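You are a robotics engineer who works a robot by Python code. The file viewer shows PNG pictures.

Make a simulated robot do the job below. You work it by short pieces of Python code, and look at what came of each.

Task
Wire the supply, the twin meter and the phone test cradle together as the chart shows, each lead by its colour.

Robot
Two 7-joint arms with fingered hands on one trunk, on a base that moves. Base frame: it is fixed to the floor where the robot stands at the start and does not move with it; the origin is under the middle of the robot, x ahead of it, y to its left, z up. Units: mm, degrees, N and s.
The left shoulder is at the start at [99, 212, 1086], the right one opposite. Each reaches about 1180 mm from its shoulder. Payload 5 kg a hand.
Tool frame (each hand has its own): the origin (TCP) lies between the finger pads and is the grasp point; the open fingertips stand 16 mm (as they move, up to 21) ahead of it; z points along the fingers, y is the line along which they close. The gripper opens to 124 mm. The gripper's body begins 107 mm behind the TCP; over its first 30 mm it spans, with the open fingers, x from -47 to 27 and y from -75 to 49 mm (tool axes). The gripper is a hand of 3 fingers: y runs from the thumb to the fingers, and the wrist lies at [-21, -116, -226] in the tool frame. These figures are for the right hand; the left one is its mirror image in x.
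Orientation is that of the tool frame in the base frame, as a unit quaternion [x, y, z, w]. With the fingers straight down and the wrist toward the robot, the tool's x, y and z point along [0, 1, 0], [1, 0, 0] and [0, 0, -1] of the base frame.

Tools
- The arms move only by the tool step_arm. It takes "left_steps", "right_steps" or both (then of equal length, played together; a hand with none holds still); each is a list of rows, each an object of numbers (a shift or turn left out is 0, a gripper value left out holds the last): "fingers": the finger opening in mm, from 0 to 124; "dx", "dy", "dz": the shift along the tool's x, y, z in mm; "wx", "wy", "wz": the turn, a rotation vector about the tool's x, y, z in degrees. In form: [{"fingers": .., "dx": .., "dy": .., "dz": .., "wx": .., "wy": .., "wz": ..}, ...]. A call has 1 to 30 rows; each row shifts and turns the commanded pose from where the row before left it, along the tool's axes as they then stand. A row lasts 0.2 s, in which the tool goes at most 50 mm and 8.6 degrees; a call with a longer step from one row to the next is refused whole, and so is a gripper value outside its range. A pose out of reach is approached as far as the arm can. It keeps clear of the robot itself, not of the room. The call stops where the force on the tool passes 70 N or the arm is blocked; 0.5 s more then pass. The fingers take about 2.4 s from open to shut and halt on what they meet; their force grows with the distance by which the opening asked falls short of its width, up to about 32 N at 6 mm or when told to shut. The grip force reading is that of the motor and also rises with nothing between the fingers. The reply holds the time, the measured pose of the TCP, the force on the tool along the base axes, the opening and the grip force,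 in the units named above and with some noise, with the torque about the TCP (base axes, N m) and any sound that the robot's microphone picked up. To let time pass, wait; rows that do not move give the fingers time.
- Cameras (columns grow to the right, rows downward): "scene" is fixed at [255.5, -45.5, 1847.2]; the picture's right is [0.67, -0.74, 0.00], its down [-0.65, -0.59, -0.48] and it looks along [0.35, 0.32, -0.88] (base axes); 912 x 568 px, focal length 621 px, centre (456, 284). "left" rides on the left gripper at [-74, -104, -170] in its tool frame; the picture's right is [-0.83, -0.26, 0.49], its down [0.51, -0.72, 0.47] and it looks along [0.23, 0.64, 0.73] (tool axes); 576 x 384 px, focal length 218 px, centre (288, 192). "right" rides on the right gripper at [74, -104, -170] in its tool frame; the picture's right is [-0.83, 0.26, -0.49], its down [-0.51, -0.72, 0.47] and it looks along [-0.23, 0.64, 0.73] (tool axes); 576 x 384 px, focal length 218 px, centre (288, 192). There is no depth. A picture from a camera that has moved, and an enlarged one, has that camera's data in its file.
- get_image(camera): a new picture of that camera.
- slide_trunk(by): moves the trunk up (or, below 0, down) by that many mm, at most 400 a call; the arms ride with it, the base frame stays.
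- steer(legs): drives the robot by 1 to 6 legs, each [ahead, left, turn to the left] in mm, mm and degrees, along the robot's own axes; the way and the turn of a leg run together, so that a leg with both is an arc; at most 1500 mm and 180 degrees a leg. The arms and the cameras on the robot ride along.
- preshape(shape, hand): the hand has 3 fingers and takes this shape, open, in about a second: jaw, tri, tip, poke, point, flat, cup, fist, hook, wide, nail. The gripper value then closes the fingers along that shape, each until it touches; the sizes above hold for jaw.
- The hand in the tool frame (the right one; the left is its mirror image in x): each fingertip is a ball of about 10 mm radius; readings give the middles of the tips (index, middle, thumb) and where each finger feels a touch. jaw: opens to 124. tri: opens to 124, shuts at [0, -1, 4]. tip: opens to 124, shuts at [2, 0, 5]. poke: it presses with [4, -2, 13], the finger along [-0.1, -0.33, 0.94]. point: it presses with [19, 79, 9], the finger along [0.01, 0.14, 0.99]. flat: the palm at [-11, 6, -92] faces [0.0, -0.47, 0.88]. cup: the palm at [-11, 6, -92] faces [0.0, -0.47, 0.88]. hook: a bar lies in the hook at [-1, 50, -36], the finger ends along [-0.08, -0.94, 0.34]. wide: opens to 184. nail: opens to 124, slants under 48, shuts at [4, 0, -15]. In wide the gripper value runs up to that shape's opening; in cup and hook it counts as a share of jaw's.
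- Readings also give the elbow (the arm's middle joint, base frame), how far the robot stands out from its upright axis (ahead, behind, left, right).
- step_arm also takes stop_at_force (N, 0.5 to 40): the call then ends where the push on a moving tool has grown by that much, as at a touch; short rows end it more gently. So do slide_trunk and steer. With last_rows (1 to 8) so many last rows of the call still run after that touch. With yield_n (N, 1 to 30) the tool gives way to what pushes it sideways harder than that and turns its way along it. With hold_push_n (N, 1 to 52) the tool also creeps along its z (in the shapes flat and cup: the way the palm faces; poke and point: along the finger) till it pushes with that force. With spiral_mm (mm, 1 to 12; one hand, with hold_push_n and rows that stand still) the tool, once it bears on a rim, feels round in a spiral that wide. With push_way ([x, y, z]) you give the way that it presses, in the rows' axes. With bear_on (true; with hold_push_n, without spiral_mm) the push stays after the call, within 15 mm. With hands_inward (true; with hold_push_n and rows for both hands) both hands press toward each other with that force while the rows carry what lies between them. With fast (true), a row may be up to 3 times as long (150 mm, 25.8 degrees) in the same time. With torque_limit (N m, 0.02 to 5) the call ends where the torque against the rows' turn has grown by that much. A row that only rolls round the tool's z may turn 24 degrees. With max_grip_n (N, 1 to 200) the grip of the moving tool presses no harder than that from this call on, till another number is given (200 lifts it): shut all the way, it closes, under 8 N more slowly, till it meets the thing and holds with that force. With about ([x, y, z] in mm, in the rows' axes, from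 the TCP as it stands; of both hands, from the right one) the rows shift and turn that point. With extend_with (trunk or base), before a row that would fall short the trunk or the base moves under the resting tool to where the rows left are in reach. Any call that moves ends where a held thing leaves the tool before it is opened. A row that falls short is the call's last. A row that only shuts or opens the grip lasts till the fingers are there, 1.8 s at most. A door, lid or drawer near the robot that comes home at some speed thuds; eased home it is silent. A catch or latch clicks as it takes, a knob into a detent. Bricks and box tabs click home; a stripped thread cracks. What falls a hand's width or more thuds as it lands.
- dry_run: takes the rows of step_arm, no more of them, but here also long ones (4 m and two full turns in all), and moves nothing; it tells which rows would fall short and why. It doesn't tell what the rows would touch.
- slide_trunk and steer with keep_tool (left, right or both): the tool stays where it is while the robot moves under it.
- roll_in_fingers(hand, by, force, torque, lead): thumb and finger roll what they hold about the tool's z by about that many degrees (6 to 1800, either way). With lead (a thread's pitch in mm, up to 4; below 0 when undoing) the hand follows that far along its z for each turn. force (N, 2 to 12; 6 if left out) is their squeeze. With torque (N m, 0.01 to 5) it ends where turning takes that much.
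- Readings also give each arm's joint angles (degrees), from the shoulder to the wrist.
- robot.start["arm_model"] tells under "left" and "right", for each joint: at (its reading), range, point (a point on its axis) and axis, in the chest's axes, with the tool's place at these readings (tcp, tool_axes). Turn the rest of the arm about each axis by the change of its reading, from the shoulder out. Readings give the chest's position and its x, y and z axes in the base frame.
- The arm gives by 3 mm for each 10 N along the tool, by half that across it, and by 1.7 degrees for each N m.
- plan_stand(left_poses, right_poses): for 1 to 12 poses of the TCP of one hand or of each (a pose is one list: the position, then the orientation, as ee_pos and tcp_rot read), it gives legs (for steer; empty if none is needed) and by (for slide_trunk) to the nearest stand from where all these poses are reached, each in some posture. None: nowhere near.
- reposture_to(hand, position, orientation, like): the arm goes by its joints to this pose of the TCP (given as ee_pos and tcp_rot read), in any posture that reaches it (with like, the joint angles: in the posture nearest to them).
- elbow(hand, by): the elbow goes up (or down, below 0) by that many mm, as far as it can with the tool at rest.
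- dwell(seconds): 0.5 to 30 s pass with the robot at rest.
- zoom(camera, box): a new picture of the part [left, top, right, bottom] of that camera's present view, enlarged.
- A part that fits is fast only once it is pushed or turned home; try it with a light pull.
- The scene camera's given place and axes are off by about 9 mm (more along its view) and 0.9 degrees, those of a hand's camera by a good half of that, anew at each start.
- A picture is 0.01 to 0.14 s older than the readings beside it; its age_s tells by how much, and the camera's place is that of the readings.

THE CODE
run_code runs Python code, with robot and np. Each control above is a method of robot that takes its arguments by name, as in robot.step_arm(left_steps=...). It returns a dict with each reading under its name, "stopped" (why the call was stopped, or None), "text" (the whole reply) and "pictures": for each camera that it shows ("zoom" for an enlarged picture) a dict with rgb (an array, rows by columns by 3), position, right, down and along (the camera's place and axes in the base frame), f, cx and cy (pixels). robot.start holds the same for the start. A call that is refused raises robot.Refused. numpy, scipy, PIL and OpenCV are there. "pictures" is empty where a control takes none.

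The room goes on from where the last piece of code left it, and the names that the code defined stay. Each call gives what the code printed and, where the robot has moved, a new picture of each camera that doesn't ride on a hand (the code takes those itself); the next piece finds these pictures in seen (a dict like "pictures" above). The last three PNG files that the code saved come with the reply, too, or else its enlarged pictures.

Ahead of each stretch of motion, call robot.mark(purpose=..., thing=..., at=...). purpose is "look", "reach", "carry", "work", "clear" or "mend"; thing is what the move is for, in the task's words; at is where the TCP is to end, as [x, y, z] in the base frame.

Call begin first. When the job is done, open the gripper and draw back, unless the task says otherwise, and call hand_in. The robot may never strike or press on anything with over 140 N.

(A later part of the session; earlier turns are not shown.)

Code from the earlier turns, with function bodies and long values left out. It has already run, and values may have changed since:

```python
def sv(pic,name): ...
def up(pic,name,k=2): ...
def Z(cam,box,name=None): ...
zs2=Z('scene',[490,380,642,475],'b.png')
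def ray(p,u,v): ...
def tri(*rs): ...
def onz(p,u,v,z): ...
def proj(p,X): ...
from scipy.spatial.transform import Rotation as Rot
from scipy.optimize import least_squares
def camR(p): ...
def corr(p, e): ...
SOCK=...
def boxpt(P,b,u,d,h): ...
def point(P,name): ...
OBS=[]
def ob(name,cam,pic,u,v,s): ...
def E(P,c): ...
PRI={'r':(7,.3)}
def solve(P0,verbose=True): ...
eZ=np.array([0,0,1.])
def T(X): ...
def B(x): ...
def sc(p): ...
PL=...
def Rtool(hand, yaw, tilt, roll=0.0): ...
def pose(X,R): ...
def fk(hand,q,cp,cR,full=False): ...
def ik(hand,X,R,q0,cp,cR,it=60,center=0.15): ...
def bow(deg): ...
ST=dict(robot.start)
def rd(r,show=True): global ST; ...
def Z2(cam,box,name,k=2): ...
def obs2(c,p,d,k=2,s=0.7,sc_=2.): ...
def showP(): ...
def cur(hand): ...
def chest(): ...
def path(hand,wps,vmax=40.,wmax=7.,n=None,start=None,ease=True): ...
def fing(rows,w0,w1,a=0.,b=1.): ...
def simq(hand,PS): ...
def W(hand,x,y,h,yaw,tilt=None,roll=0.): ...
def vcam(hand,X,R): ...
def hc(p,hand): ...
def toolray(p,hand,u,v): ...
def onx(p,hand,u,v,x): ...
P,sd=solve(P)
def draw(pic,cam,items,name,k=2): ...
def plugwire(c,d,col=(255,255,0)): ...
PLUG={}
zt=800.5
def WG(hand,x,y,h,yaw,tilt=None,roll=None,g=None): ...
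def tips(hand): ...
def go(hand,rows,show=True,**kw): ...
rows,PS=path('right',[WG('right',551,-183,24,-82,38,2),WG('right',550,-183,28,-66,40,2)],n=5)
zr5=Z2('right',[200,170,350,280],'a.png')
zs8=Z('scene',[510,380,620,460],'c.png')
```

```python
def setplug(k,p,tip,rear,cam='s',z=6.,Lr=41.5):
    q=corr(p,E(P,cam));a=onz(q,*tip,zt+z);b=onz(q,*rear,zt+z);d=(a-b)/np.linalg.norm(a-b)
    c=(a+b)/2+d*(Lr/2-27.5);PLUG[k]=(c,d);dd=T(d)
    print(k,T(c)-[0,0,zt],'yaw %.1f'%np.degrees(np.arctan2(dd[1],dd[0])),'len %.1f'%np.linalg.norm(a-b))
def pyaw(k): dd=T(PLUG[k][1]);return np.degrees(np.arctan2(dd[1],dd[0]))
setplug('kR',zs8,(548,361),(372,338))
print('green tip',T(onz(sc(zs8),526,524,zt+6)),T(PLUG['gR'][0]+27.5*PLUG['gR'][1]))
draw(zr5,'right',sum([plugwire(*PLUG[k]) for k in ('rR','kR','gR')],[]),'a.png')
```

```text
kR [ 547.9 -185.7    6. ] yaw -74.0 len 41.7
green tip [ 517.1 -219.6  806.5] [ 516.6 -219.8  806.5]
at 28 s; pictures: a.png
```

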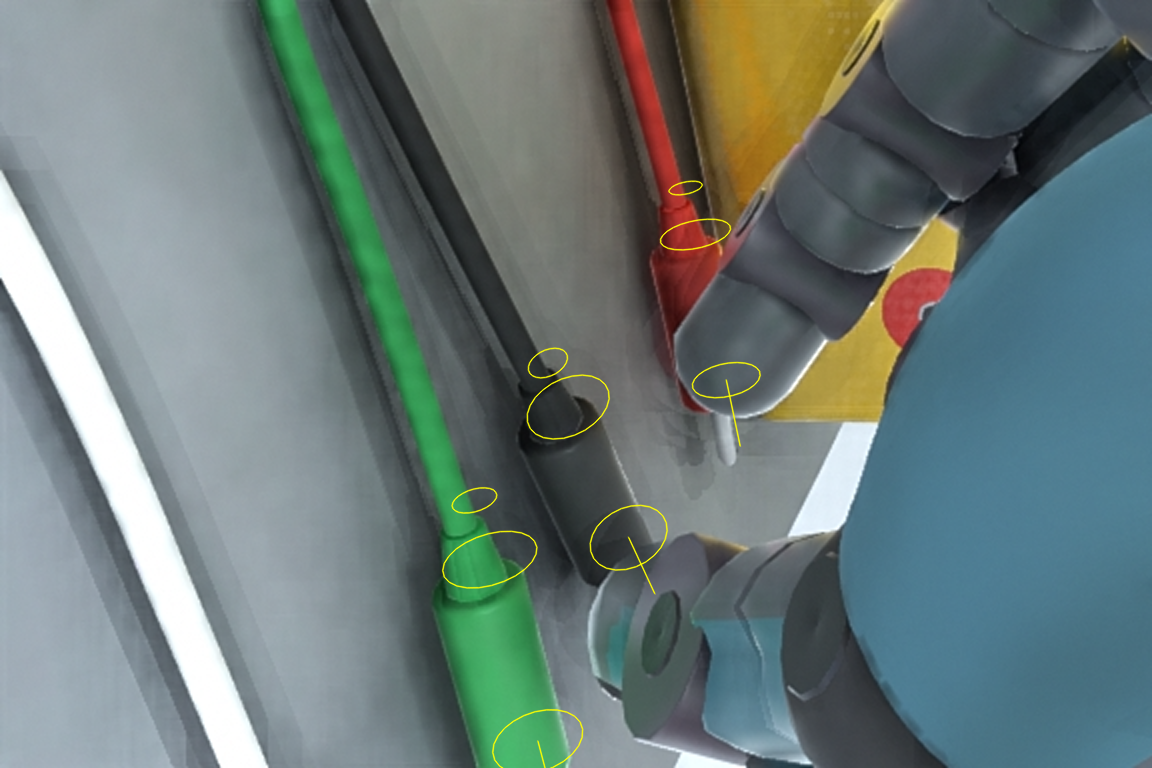

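```python
FIX={}
_point=point
def point(P,name):
    if name in FIX: return FIX[name]
    X=_point(P,name)
    if name[0] in 'SCM' and name[1]==':' and name[2]=='b': X=X+[0,0,P.get('rb',0)]
    return X
P['rb']=1.5;PRI['rb']=(1.5,1.5);PRI['zt']=(799.9,0.7);PRI['r']=(6,.2)
X,R=cur('right');FIX['f1']=X+R@np.array(ST['right_fingertips'][0]);ob('f1','r',zr5,737/2,357/2,3.)
def newp(n,X): P[n+'x'],P[n+'y']=X[:2]
ob('p:rR','r',zr5,728/2,463/2,1.5);ob('p:rR','s',zs8,601,202,1.5)
for n,k,s_,h_ in (('p:rRe','rR',(zs2,408,104),(676,204)),('p:gRe','gR',(zs2,341,367),(462,527))):
    newp(n,PLUG[k][0]-22*PLUG[k][1]);ob(n,'s',*s_,2.);ob(n,'r',zr5,h_[0]/2,h_[1]/2,1.5)
ob('V+','r',zr5,933/2,312/2,2.)
P,sd=solve(P);showP()
```

```text
rms 0.8203378720851084
big S:tfl l [5.7 3.3]
big S- l [-0.4 -3.7]
big S+ l [-0.6 -2.5]
big T+ l [-2.7 -0.3]
big f1 r [  5.3 -10.9]
big V+ r [ 5.8 -0.6]
{'zt': (798.9, 0.6), 'r': (5.9, 0.2), 'Sx': (490.3, 0.7), 'Sa': (19.7, 0.2), 'Sh': (148.4, 0.7), 'Ssh': (39.7, 0.5), 'Cx': (566.5, 0.7), 'Ca': (17.8, 0.1), 'Ch': (83.8, 1.0), 'Csh': (41.1, 0.5), 'Mx': (603.4, 0.6), 'Ma': (18.4, 0.1), 'Mh': (127.3, 1.5), 'Msh': (40.9, 0.4), 's0': (1.6, 3.0), 's1': (1.3, 3.5), 's2': (1.1, 1.2), 's3': (-0.8, 0.2), 's4': (0.4, 0.2), 's5': (0.0, 0.1), 'l0': (0.7, 0.7), 'l1': (0.7, 0.7), 'l2': (12.6, 1.2), 'l3': (0.0, 0.1), 'l4': (0.0, 0.1), 'l5': (-0.5, 0.1), 'r0': (-3.2, 0.8), 'r1': (-2.8, 0.7), 'r2': (3.9, 0.7), 'r3': (-0.6, 0.1), 'r4': (-0.5, 0.1), 'r5': (-0.2, 0.1), 'rb': (3.4, 0.6)}
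S- [623.9 287.4 838.6]
S+ [625.4 219.3 838.6]
IN- [649.8 135.6 840. ]
IN+ [649.2  91.5 840. ]
T- [648.7  47.8 840. ]
T+ [648.1   3.8 840. ]
AIN [621.8 -65.8 839.8]
AOUT [ 621.7 -109.8  839.8]
V- [ 621.7 -153.9  839.8]
V+ [ 621.6 -197.8  839.8]
at 28 s; pictures: none, as the robot has not moved
```

```python
def groups():
    cen=[];gi=[]
    for n,c,p,u,v,s in OBS:
        if c=='s': gi.append(None);continue
        for j,(cc,x) in enumerate(cen):
            if cc==c and np.linalg.norm(x-p['position'])<3: gi.append(j);break
        else: cen.append((c,np.array(p['position'])));gi.append(len(cen)-1)
    return cen,gi
def solve2(P0,sp=0.6,sr=0.1,sb=6.,verbose=True,foc=0.):
    cen,gi=groups();P0=dict(P0);pri=dict(PRI)
    for j in range(len(cen)):
        for i in range(6): P0.setdefault('g%d_%d'%(j,i),0.);pri['g%d_%d'%(j,i)]=(0,sp if i<3 else sr)
    for k,s in (('bx',sb),('by',sb),('bz',sb/3),('ba',sb/12)): P0.setdefault(k,0.);pri[k]=(0,s)
    for c in 'slr': P0.setdefault('F'+c,0.);pri['F'+c]=(0,max(foc,1e-3))
    keys=list(P0);CR=[camR(o[2]) for o in OBS]
    def res(x):
        P=dict(zip(keys,x));r=[];Rc={c:Rot.from_rotvec(np.radians(E(P,c)[3:])).as_matrix() for c in 'slr'};Ec={c:E(P,c)[:3] for c in 'slr'}
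        Gs=[]
        for j in range(len(cen)):
            g=np.array([P['g%d_%d'%(j,i)] for i in range(6)]);Gs.append((g[:3],Rot.from_rotvec(np.radians(g[3:])).as_matrix()))
        Rb=Rot.from_euler('z',P['ba'],degrees=True).as_matrix();tb=np.array([P['bx'],P['by'],P['bz']]);pc={}
        for (n,c,p,u,v,s),j,R in zip(OBS,gi,CR):
            o=p['position']+R@Ec[c];R=R@Rc[c]
            if j is not None and n not in FIX:
                o=o+Gs[j][0];R=Gs[j][1]@R
                if j<2: o=Rb@o+tb;R=Rb@R
            if n not in pc: pc[n]=point(P,n)
            w=R.T@(pc[n]-o);f=p['f']*(1+P['F'+c]/100)
            r+=[(p['cx']+f*w[0]/w[2]-u)/s,(p['cy']+f*w[1]/w[2]-v)/s]
        for k,(m,s) in pri.items(): r.append((P[k]-m)/s)
        return np.array(r)
    o=least_squares(res,[P0[k] for k in keys],loss='soft_l1',f_scale=2.,max_nfev=15)
    Pn=dict(zip(keys,o.x));C=np.linalg.pinv(o.jac.T@o.jac);sd=dict(zip(keys,np.sqrt(np.diag(C))))
    if verbose:
        print('cost',round(o.cost,1))
        for i,ob_ in enumerate(OBS):
            if np.abs(o.fun[2*i:2*i+2]).max()>2: print('big',ob_[0],ob_[1],o.fun[2*i:2*i+2]*ob_[5])
        for c in 'slr': print(c,np.round(E(Pn,c),2),round(Pn['F'+c],2))
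        print('base',[round(Pn[k],2) for k in ('bx','by','bz','ba')],'zt',round(Pn['zt'],1))
        for j in range(len(cen)): print(j,cen[j][0],np.round([Pn['g%d_%d'%(j,i)] for i in range(6)],2))
    return Pn,sd
P1,sd1=solve2(P)
P2,sd2=solve2(P1,foc=1.5)
for k in SOCK: print(k,T(point(P1,k)),T(point(P2,k)))
```

```text
cost 51.6
big S- l [-0.2 -3.5]
big f1 r [ 2.1 -9.2]
s [ 2.3  2.3 -1.7 -0.6  0.4  0.1] -0.0
l [ 1.1 -0.4 10.8 -0.1 -0.3 -0.4] 0.0
r [-3.1 -2.5  3.  -0.4 -0.2 -0. ] -0.0
base [np.float64(-0.18), np.float64(-0.28), np.float64(0.65), np.float64(-0.01)] zt 799.9
0 l [ 0.4 -0.1 -0.   0.  -0.1  0.1]
1 r [-0.4  0.1  0.1  0.   0.   0. ]
2 l [-0.1 -0.3  0.2 -0.1 -0.1 -0.1]
3 r [-0.6  0.3 -0.1  0.   0.1 -0. ]
4 r [ 0.  -0.5 -0.6 -0.   0.1 -0. ]
5 l [ 0.2  0.4 -0.1  0.1  0.   0.1]
6 r [ 0.4  0.1  0.6 -0.  -0.1  0. ]
cost 47.8
big S- l [-0.1 -3.1]
big f1 r [ 1.2 -9.6]
s [ 2.7  2.5  0.4 -0.6  0.4 -0. ] -0.37
l [ 1.1  0.2  6.2 -0.1 -0.3 -0.5] 1.33
r [-2.9 -1.8  5.  -0.2 -0.2 -0.1] -0.83
base [np.float64(0.65), np.float64(-0.21), np.float64(0.94), np.float64(0.02)] zt 799.9
0 l [ 0.4 -0.  -0.   0.  -0.1  0.1]
1 r [-0.4  0.   0.1 -0.   0.   0. ]
2 l [ 0.  -0.3  0.2 -0.1 -0.1 -0. ]
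3 r [-0.5  0.3 -0.2  0.1  0.1 -0. ]
4 r [ 0.  -0.5 -0.5 -0.   0.1 -0. ]
5 l [ 0.1  0.5 -0.   0.1  0.   0.1]
6 r [ 0.3  0.1  0.6 -0.  -0.1  0. ]
S- [625.3 287.9 839.7] [624.9 288.4 839.7]
S+ [626.8 219.8 839.7] [626.5 220.1 839.7]
IN- [651.5 135.8 840.4] [651.5 136.  840.3]
IN+ [651.   91.7 840.4] [651.1  91.8 840.3]
T- [650.4  47.9 840.4] [650.6  47.9 840.3]
T+ [649.8   3.8 840.4] [650.1   3.7 840.3]
AIN [623.1 -66.1 839.9] [623.3 -66.4 840. ]
AOUT [ 623.  -110.3  839.9] [ 623.4 -110.6  840. ]
V- [ 622.9 -154.6  839.9] [ 623.4 -154.9  840. ]
V+ [ 622.8 -198.5  839.9] [ 623.4 -198.9  840. ]
at 28 s; pictures: none, as the robot has not moved
```

```python
P=P1;zt=800.
for k,(p,*uv) in PL.items():
    X=[onz(sc(p),u,v,zt+6) for u,v in uv];d=X[0]-X[3];PLUG[k]=((X[1]+X[2])/2,d/np.linalg.norm(d));print(k,T(PLUG[k][0]),round(pyaw(k),1))
setplug('kR',zs8,(548,361),(372,338))
def atplug(hand,k,h,back=3.,side=0.,tilt=None,roll=None,yaw=None):
    c,d=PLUG[k];y=np.cross(eZ,d)*(1 if hand=='right' else -1);X=T(c-back*d+side*y)
    return WG(hand,X[0],X[1],h,pyaw(k) if yaw is None else yaw,tilt,roll)
TILT=40;ROLL=1
robot.mark(purpose='mend',thing='black lead, right plug',at=list(atplug('right','kR',11,2,1)[0]))
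rows,PS=path('right',[atplug('right','kR',21,2,1.5),atplug('right','kR',7,2,1.5)],vmax=3,wmax=4,ease=False)
for w in rows: w['fingers']=18
r=go('right',rows,stop_at_force=3);tips('right')
zr5=Z2('right',[200,170,350,280],'a.png')
```

```text
rL [599.3 309.6 806. ] 90.3
kL [559.8 307.3 806. ] 89.6
gL [531.6 301.8 806. ] 89.0
wL [480.1 299.7 806. ] 90.0
bL [445.7 312.7 806. ] 89.8
rR [ 598.7 -187.1  806. ] -89.6
kR [ 553.  -189.4  806. ] -90.5
gR [ 518.7 -194.7  806. ] -91.2
wR [ 476.  -197.2  806. ] -90.0
bR [ 436.4 -183.6  806. ] -90.6
kR [ 549.6 -188.3    6. ] yaw -74.1 len 41.8
t 29.9 stop: stopped in row 7 (right hand): the force on the tool changed by as much as was asked; the commanded pose now lies on the row's line, as far along as the tool got | pinch [ 550.8 -186.8   11.7] F [ 0.  -0.2  0.7] w 19.2 g 0.0
    ["right joints allow a turn about the tool's z of: [50.0, -240.0]", "stopped in row 7 (right hand): the force on the tool changed by as much as was asked; the commanded pose now lies on the row's line, as far along as the tool got"]
right index [ 568.3 -181.    11. ] thumb [ 530.9 -191.7   12.6] tool [2.4, 18.4, 4.4] [0.6, -20.5, 2.4]
at 30 s; pictures: scene, a.png
```

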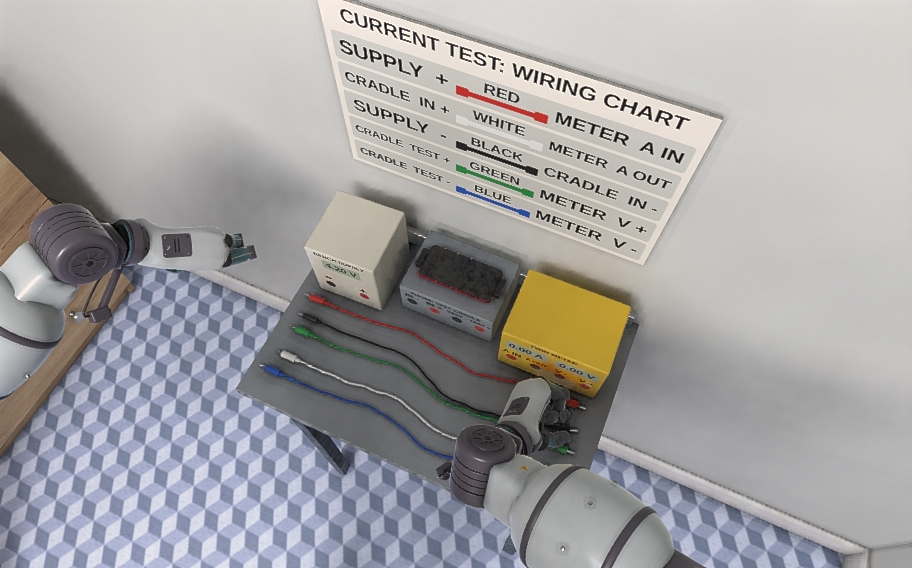

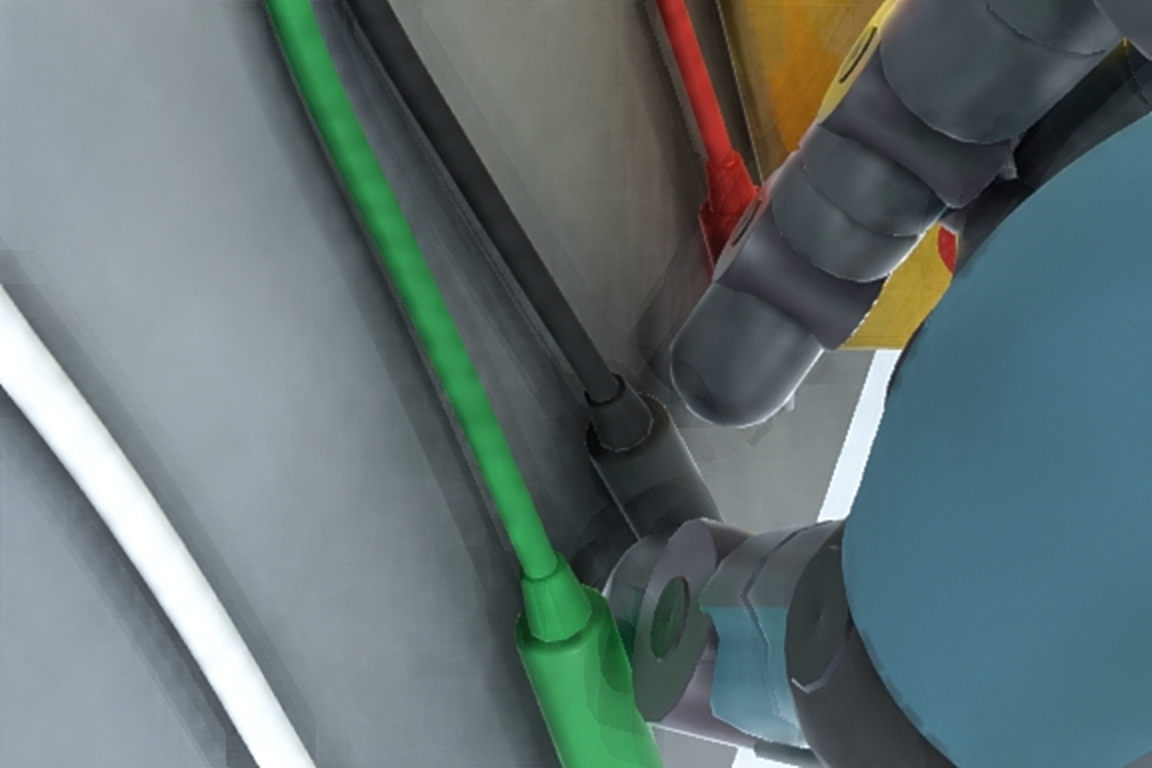

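```python
def tw(hand,v): X,R=cur(hand);return [float(a) for a in R.T@np.array(v,float)]
r=go('right',[{'fingers':18},{'fingers':18},{'fingers':18},{'fingers':0},{'fingers':0},{'fingers':0}],max_grip_n=5,hold_push_n=3,push_way=tw('right',-eZ));tips('right')
zr5=Z2('right',[230,180,350,270],'a.png')
zs8=Z('scene',[510,380,620,460],'c.png')
```

```text
t 31.6 stop: None | pinch [ 549.6 -187.8   12.8] F [1.4 0.1 3.9] w 1.8 g 5.1
    ["right joints allow a turn about the tool's z of: [50.0, -240.0]", 'right_mean force: [0.83, 0.31, 3.62]', 'right_touch: [[4.3, 9.9, 13.2], -, [2.4, -6.4, 7.2]]']
right index [ 560.9 -184.2   10.3] thumb [ 537.1 -192.7   12.5] tool [3.1, 11.8, 5.9] [0.0, -13.4, 4.7]
at 32 s; pictures: scene, a.png, c.png
```

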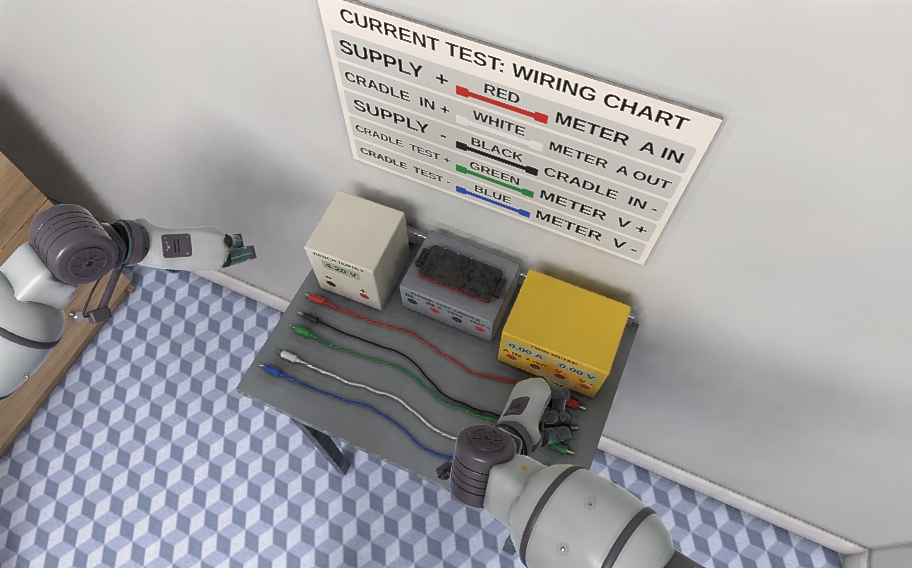

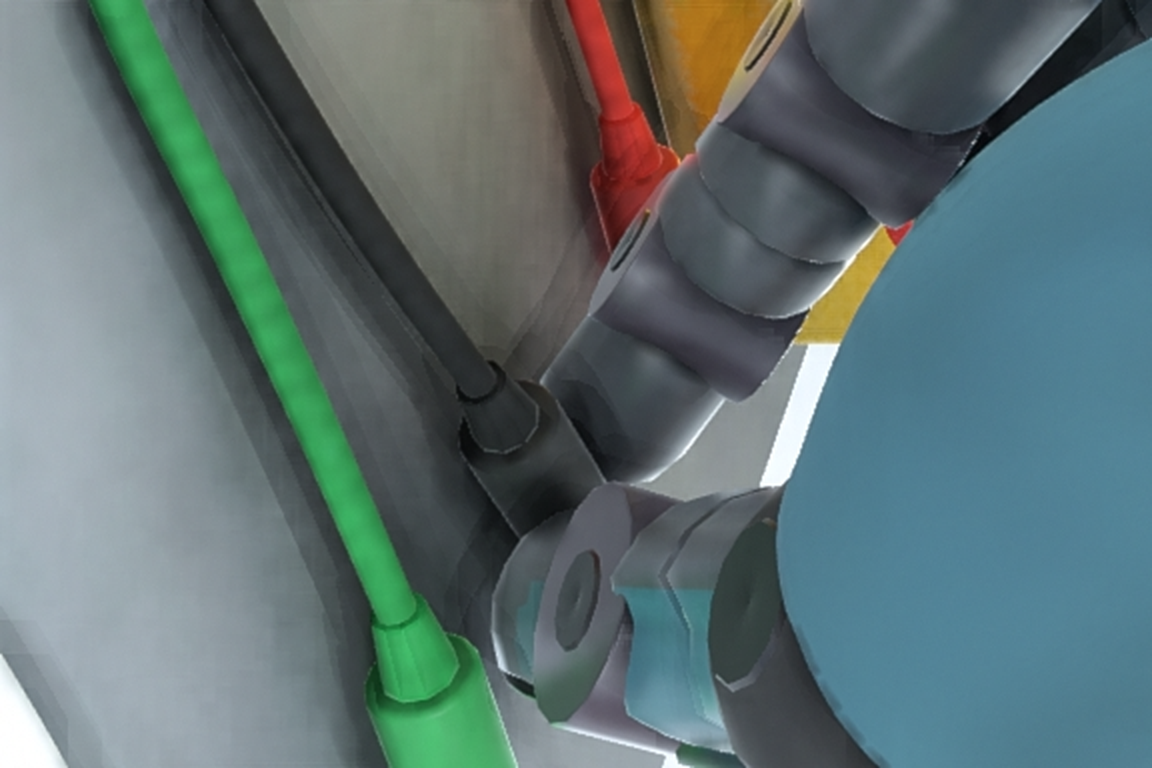

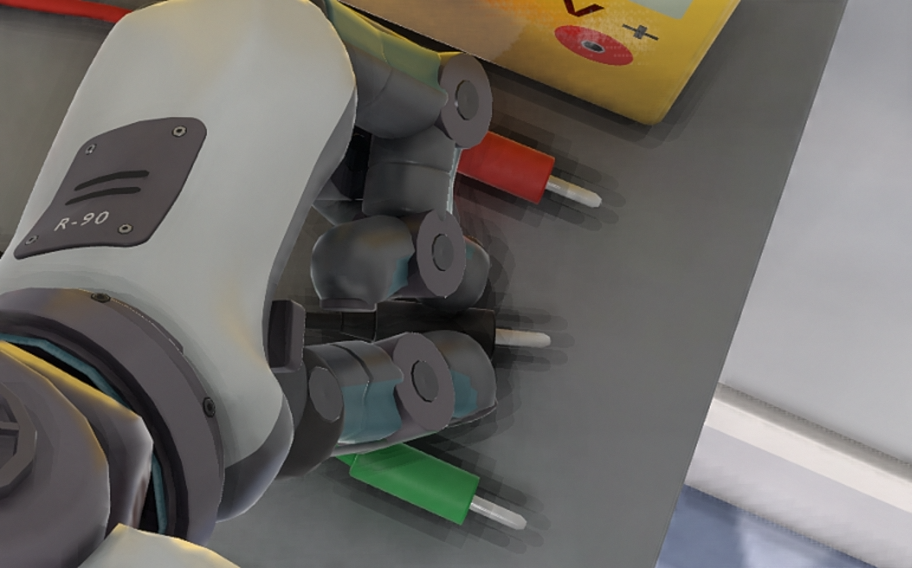

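```python
def shift(hand,v,n,**kw):
    d=np.array(tw(hand,B(v)))/n;return [dict(dx=float(d[0]),dy=float(d[1]),dz=float(d[2]),**kw) for i in range(n)]
robot.mark(purpose='carry',thing='black lead, right plug',at=list(cur('right')[0]+[0,0,28]))
r=go('right',shift('right',[0,0,4],1)+shift('right',[0,0,24],3));tips('right')
zr5=Z2('right',[230,180,350,270],'a.png')
zs8=Z('scene',[510,380,620,460],'c.png')
```

```text
t 32.9 stop: stopped in row 4 (right hand): the held thing left the tool; the commanded pose is now the measured one | pinch [ 550.3 -188.9   27.4] F [ 0.6  1.6 -0.6] w 0.0 g 3.9
    ["right joints allow a turn about the tool's z of: [50.0, -240.0]", 'stopped in row 4 (right hand): the held thing left the tool; the commanded pose is now the measured one']
right index [ 555.9 -185.3   24.8] thumb [ 541.3 -192.    28.4] tool [4.3, 6.3, 4.9] [-0.2, -9.5, 3.3]
at 33 s; pictures: scene, a.png, c.png
```

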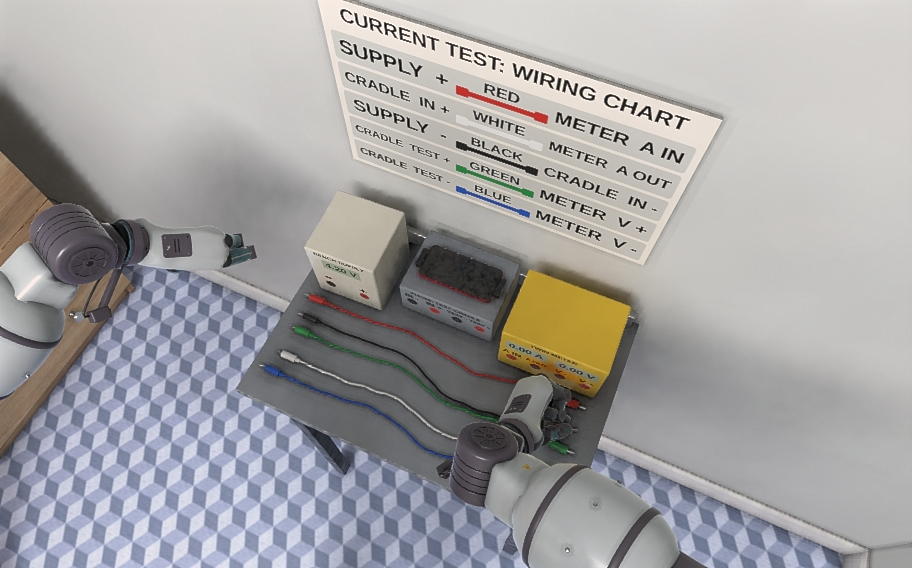

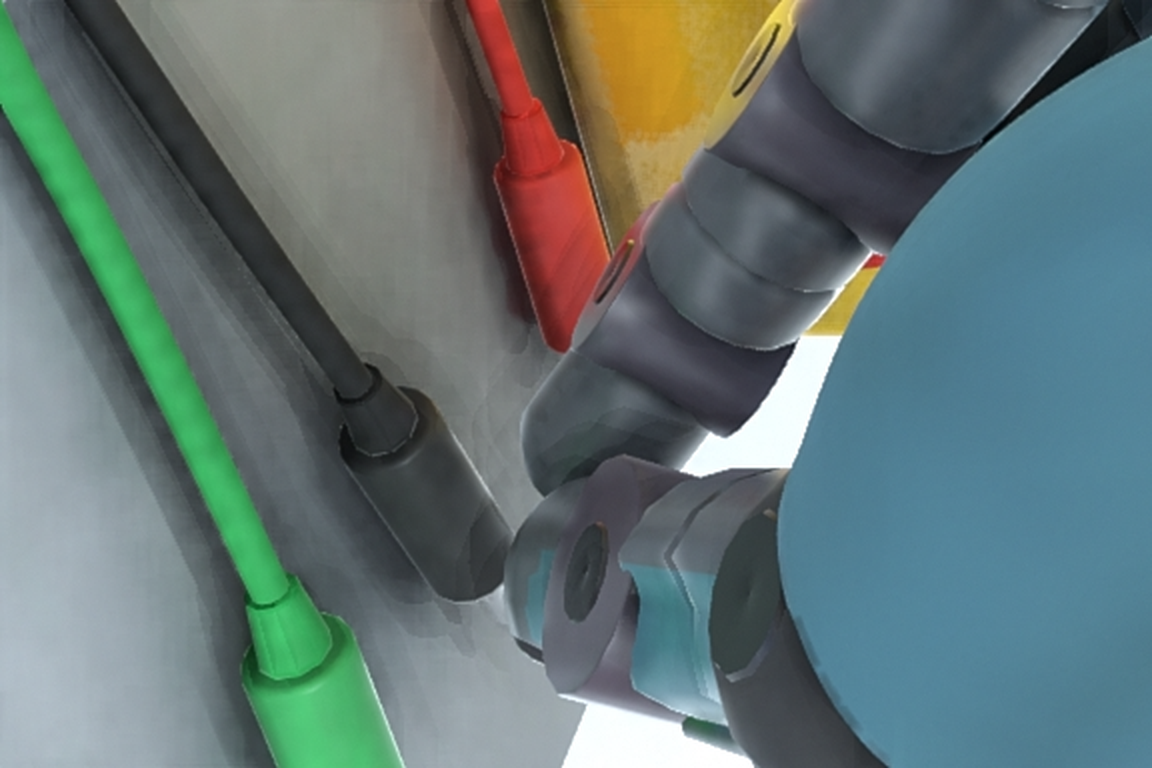

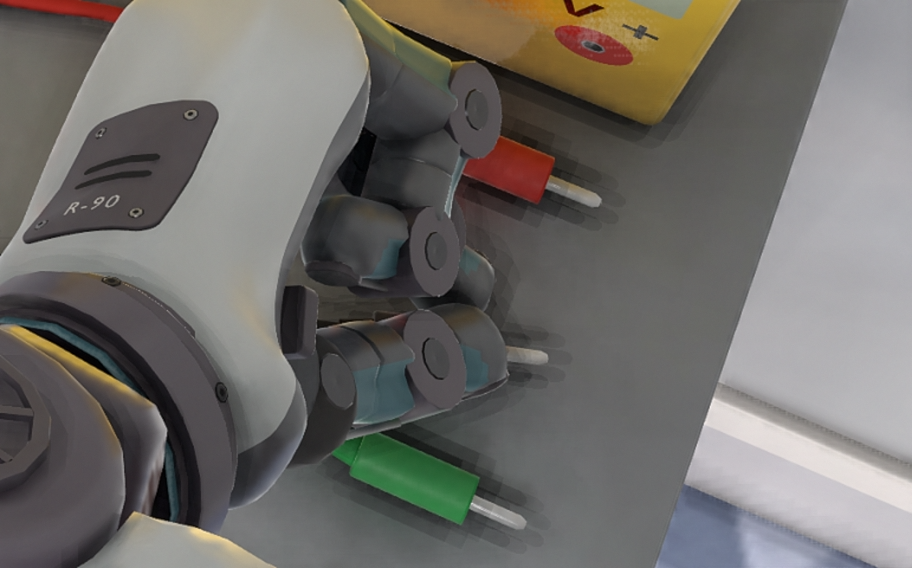

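```python
zl7=Z2('left',[215,130,335,330],'a.png',3)
zs9=Z('scene',[195,215,275,290],'b.png')
print(ST['left_fingertips'])
```

```text
[[-4.1, 26.5, -15.0], [12.9, -3.8, -57.2], [-2.7, -28.3, -16.3]]
at 33 s; pictures: a.png, b.png
```

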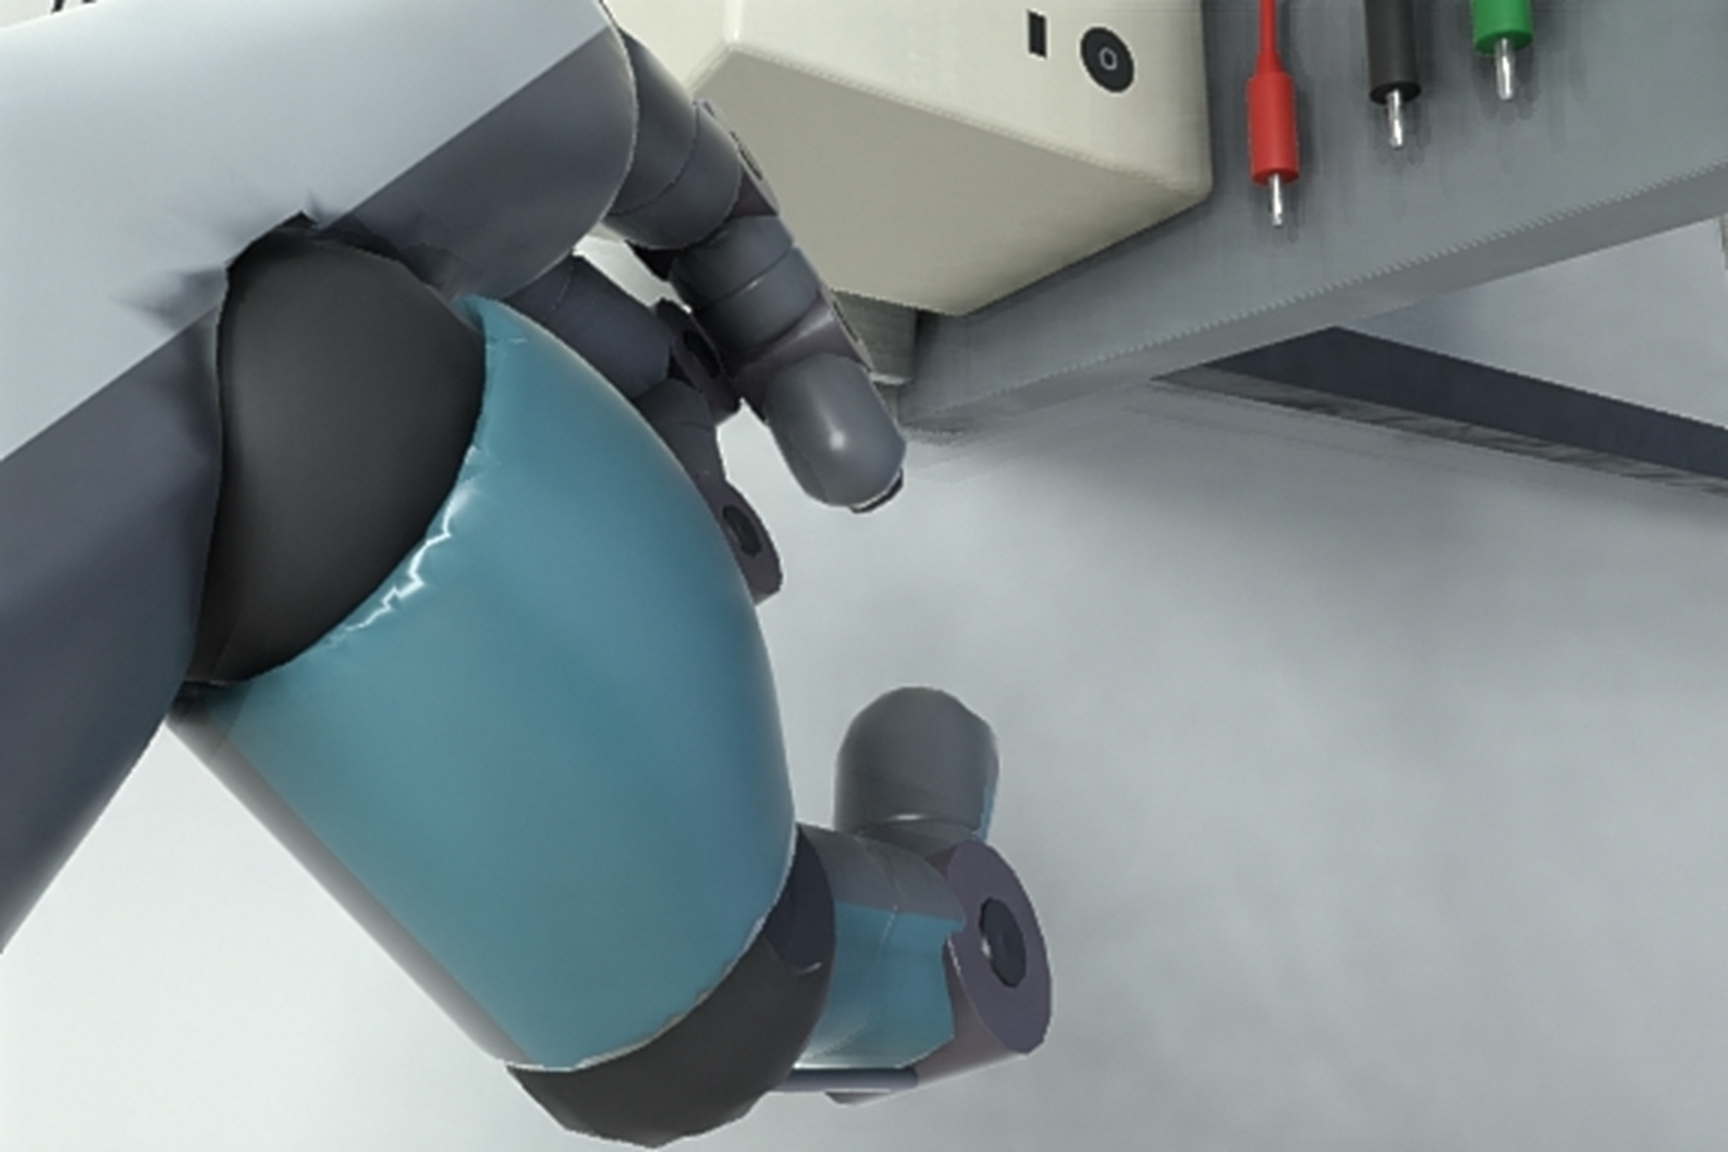

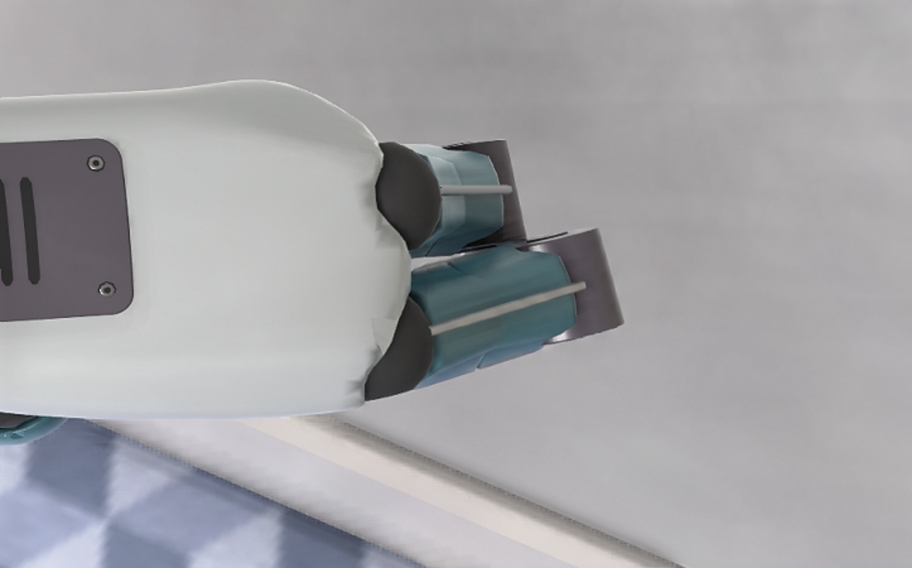

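```python
q=hc(zl7,'left')
for n,(u,v) in {'idx DIP disk':(843,322),'idx PIP disk':(745,155),'thumb IP disk':(1001,943),'idx DIP mid':(790,360),'idx tip':(838,445),'idx nail':(880,503),'thumb end':(918,688)}.items():
    print(n,[onx(q,'left',u/3,v/3,x) for x in ((-13,-16,-19) if 'disk' in n else (-2,-4,-6))])
X,R=cur('left')
for t in ST['left_fingertips']: print(t,proj(q,X+R@t)*3)
o,d=toolray(q,'left',1001/3,943/3);print('thumb disk long axis px',np.hypot(1030-968,1050-840)/3/q['f'])
```

```text
idx DIP disk [array([-13. ,  45.1, -23.3]), array([-16. ,  38. , -30.3]), array([-19. ,  30.9, -37.4])]
idx PIP disk [array([-13. ,  69.9, -43.7]), array([-16. ,  61.5, -49.8]), array([-19. ,  53.2, -55.8])]
thumb IP disk [array([-13. , -55.4, -28.5]), array([-16. , -57.4, -35.3]), array([-19. , -59.5, -42.1])]
idx DIP mid [array([ -2. ,  44. , -23.4]), array([ -4. ,  40. , -27.4]), array([ -6. ,  36.1, -31.3])]
idx tip [array([ -2. ,  31. , -13.6]), array([ -4. ,  27.4, -17.8]), array([ -6. ,  23.8, -22.1])]
idx nail [array([-2. , 24. , -3.3]), array([-4. , 20.6, -7.9]), array([ -6. ,  17.2, -12.4])]
thumb end [array([ -2. , -12.1,  -7.9]), array([ -4. , -14.5, -12.3]), array([ -6. , -16.8, -16.7])]
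[-4.1, 26.5, -15.0] [849.4 456.6]
[12.9, -3.8, -57.2] [604.  569.2]
[-2.7, -28.3, -16.3] [919.8 776.8]
thumb disk long axis px 0.17465197716731198
at 33 s; pictures: none, as the robot has not moved
```

```python
c,d=PLUG['kR']
robot.mark(purpose='mend',thing='black lead, right plug',at=list(WG('right',556,-219,12,-55)[0]))
rows,PS=path('right',[atplug('right','kR',24,0,1.5),atplug('right','kR',12,0,1.5)],n=5)
for w in rows: w['fingers']=18
r=go('right',rows);
r=go('right',[{'fingers':0},{'fingers':0}],max_grip_n=3.5);tips('right')
rows,PS=path('right',[WG('right',554,-206,12.3,-66),WG('right',557,-220,12.3,-55)],n=7)
r=go('right',rows);tips('right')
zr5=Z2('right',[200,170,350,280],'a.png')
zs8=Z('scene',[520,390,630,470],'c.png')
```

```text
t 34.1 stop: None | pinch [ 550.9 -186.5   11.3] F [0.9 0.4 1.5] w 17.4 g 0.0
    ["right joints allow a turn about the tool's z of: [50.0, -240.0]", 'right_touch: [[6.1, 21.0, 16.3], -, -]']
t 35.4 stop: None | pinch [ 550.3 -185.3   13.7] F [1.3 0.6 3.6] w 0.6 g 3.9
    ["right joints allow a turn about the tool's z of: [50.0, -240.0]", 'right_mean force: [0.7, 0.15, 2.57]', 'right_touch: [[4.9, 8.8, 9.8], -, [3.4, -3.2, 7.2]]']
right index [ 563.  -181.1   11.6] thumb [ 540.4 -189.6   15.2] tool [3.0, 13.3, 5.4] [-1.2, -10.7, 3.6]
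t 37.3 stop: None | pinch [ 558.4 -220.9   12. ] F [-1.1  2.4  5.4] w 4.1 g 3.2
    ["right joints allow a turn about the tool's z of: [220.0, -240.0]", 'right_touch: [[4.7, 10.2, 11.9], -, [3.0, -5.3, 7.1]]']
right index [ 568.1 -212.3   10.7] thumb [ 548.6 -227.5   13.3] tool [3.1, 12.9, 4.2] [0.2, -11.8, 2.7]
at 37 s; pictures: scene, a.png, c.png
```

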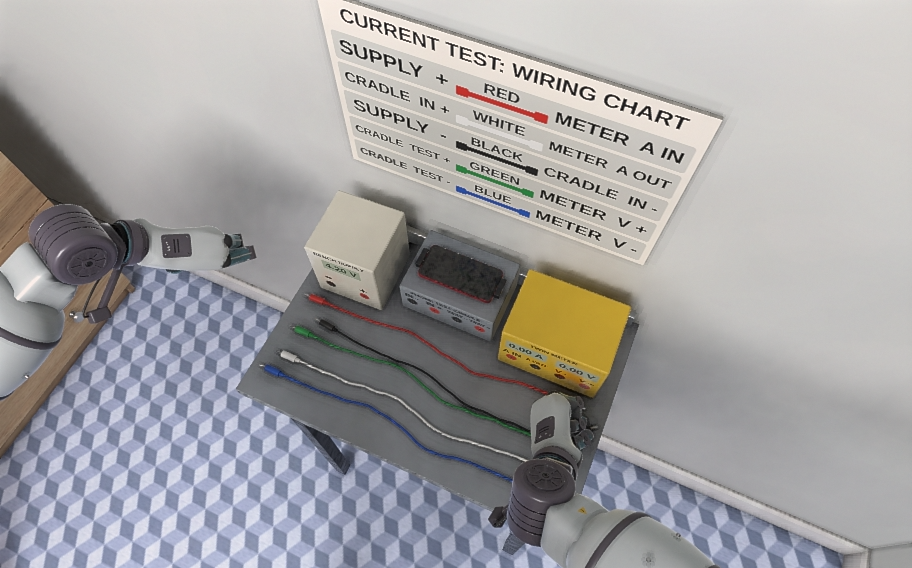

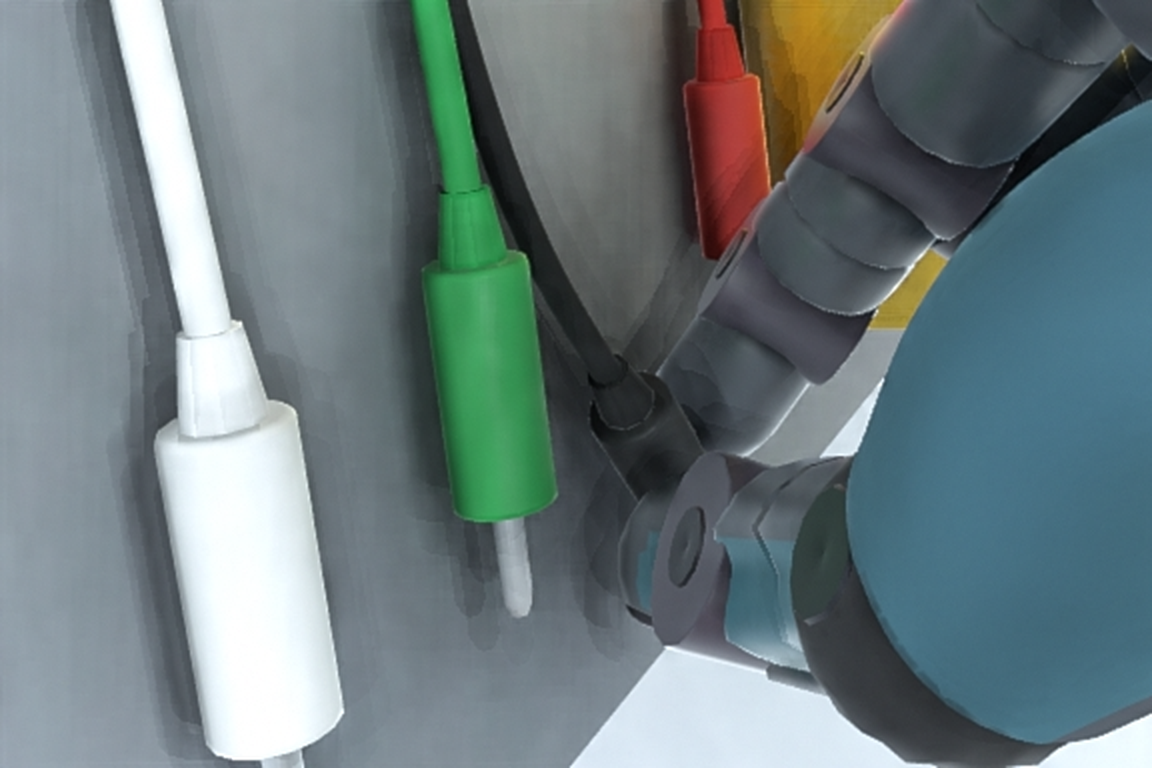

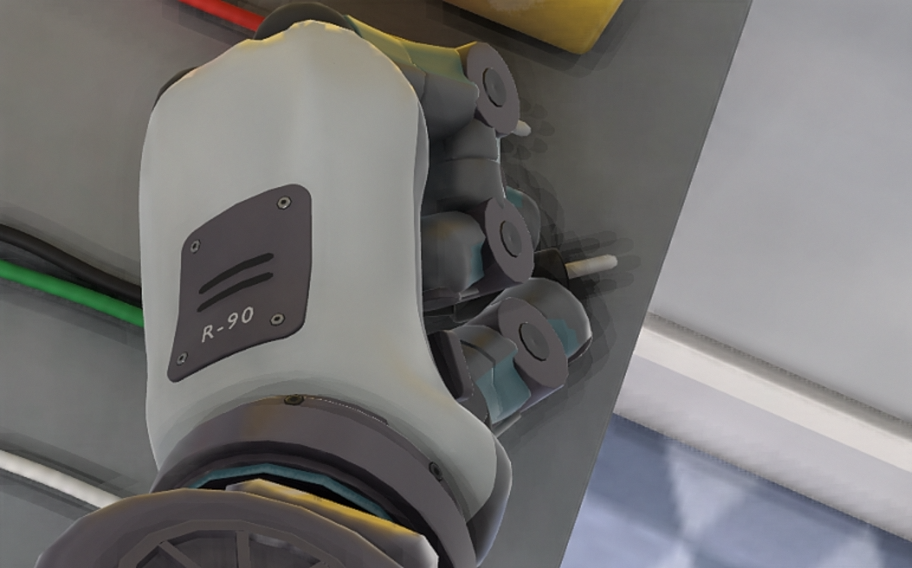

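```python
robot.mark(purpose='mend',thing='black lead, right plug',at=list(WG('right',545,-222,32,-58)[0]))
r=go('right',[{'fingers':20}],show=False)
rows,PS=path('right',[WG('right',556,-221,26,-55),WG('right',542,-222,34,-58)],n=4)
r=go('right',rows)
r=rd(robot.preshape(shape='nail',hand='right'),False)
zs8=Z('scene',[520,390,630,470],'c.png')
zr5=Z2('right',[200,170,350,280],'a.png')
```

```text
t 40.5 stop: None | pinch [ 541.2 -223.2   31.9] F [0.  0.1 0.1] w 20.5 g 0.1
    ["right joints allow a turn about the tool's z of: [220.0, -240.0]"]
at 42 s; pictures: scene, c.png, a.png
```

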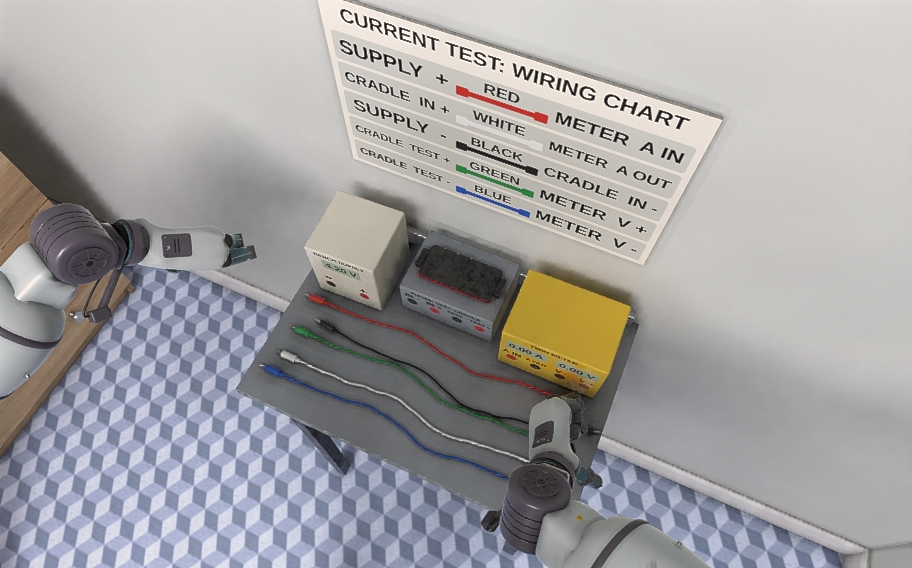

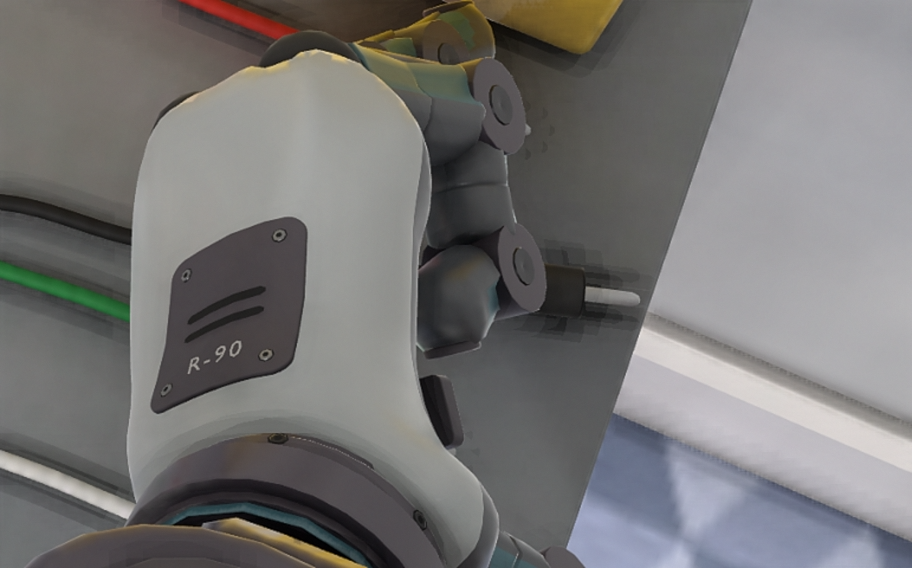

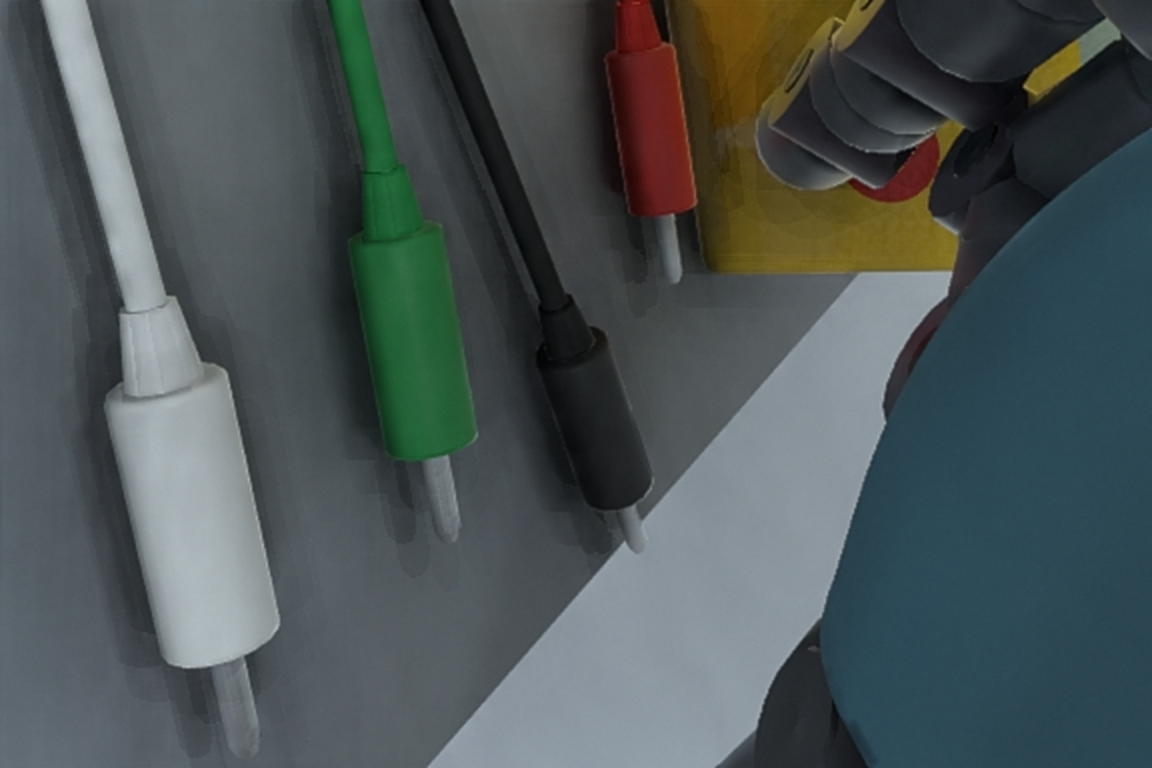

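```python
q=hc(zr5,'right');a=onz(q,638/2,551/2,zt+6);b=onz(q,556/2,305/2,zt+6);print('hand cam tip',T(a),'relief',T(b),np.linalg.norm(a-b))
a2=onz(sc(zs8),640,300,zt+6);print('scene tip',T(a2),'front',T(onz(sc(zs8),584,293,zt+6)))
d=(a-b)/np.linalg.norm(a-b);PLUG['kR']=((a+a2)/2-27.5*d,d);print(T(PLUG['kR'][0]),pyaw('kR'))
G={'right':np.array([4.,0,-14.6]),'left':np.array([-3.4,-0.5,-15.4])}
TILT=40;ROLL=0
X,R=cur('right');print(T(X+R@G['right']))
robot.mark(purpose='mend',thing='black lead, right plug',at=list(atplug('right','kR',11,4)[0]))
rows,PS=path('right',[WG('right',535,-216,42,-62),atplug('right','kR',27,4)],n=11);fing(rows,116,22,0,0.6)
r=go('right',rows);tips('right')
rows,PS=path('right',[atplug('right','kR',6,4)],vmax=3,ease=False)
r=go('right',rows,stop_at_force=3);tips('right')
zr5=Z2('right',[220,170,370,280],'a.png')
zs8=Z('scene',[520,390,630,470],'c.png')
```

```text
hand cam tip [ 567.1 -248.9  806. ] relief [ 553.9 -202.2  806. ] 48.542001737332996
scene tip [ 570.3 -251.2  806. ] front [ 566.6 -238.5  806. ]
[ 561.2 -223.6  806. ] -74.27152743472323
[ 533.6 -211.1  843.7]
t 44.9 stop: None | pinch [ 558.8 -219.4   29.4] F [-3.4 -0.2  1.1] w 22.6 g 0.0
    ["right joints allow a turn about the tool's z of: [200.0, -240.0]", 'right_touch: [[2.2, 67.9, -44.9], -, -]']
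right index [ 577.9 -212.5   29.2] thumb [ 537.7 -224.7   31.7] tool [5.3, 20.2, -15.3] [2.9, -21.8, -16.8]
t 45.9 stop: stopped in row 3 (right hand): the force on the tool changed by as much as was asked; the commanded pose now lies on the row's line, as far along as the tool got | pinch [ 558.5 -219.8   27.1] F [-2.7 -0.1 -0.3] w 23.1 g 0.2
    ["right joints allow a turn about the tool's z of: [200.0, -240.0]", "stopped in row 3 (right hand): the force on the tool changed by as much as was asked; the commanded pose now lies on the row's line, as far along as the tool got", 'right_touch: [[1.5, 68.4, -43.9], -, -]']
right index [ 579.3 -213.4   25.9] thumb [ 537.3 -225.2   29.4] tool [5.2, 21.8, -13.9] [2.9, -21.8, -16.8]
at 46 s; pictures: scene, a.png, c.png
```

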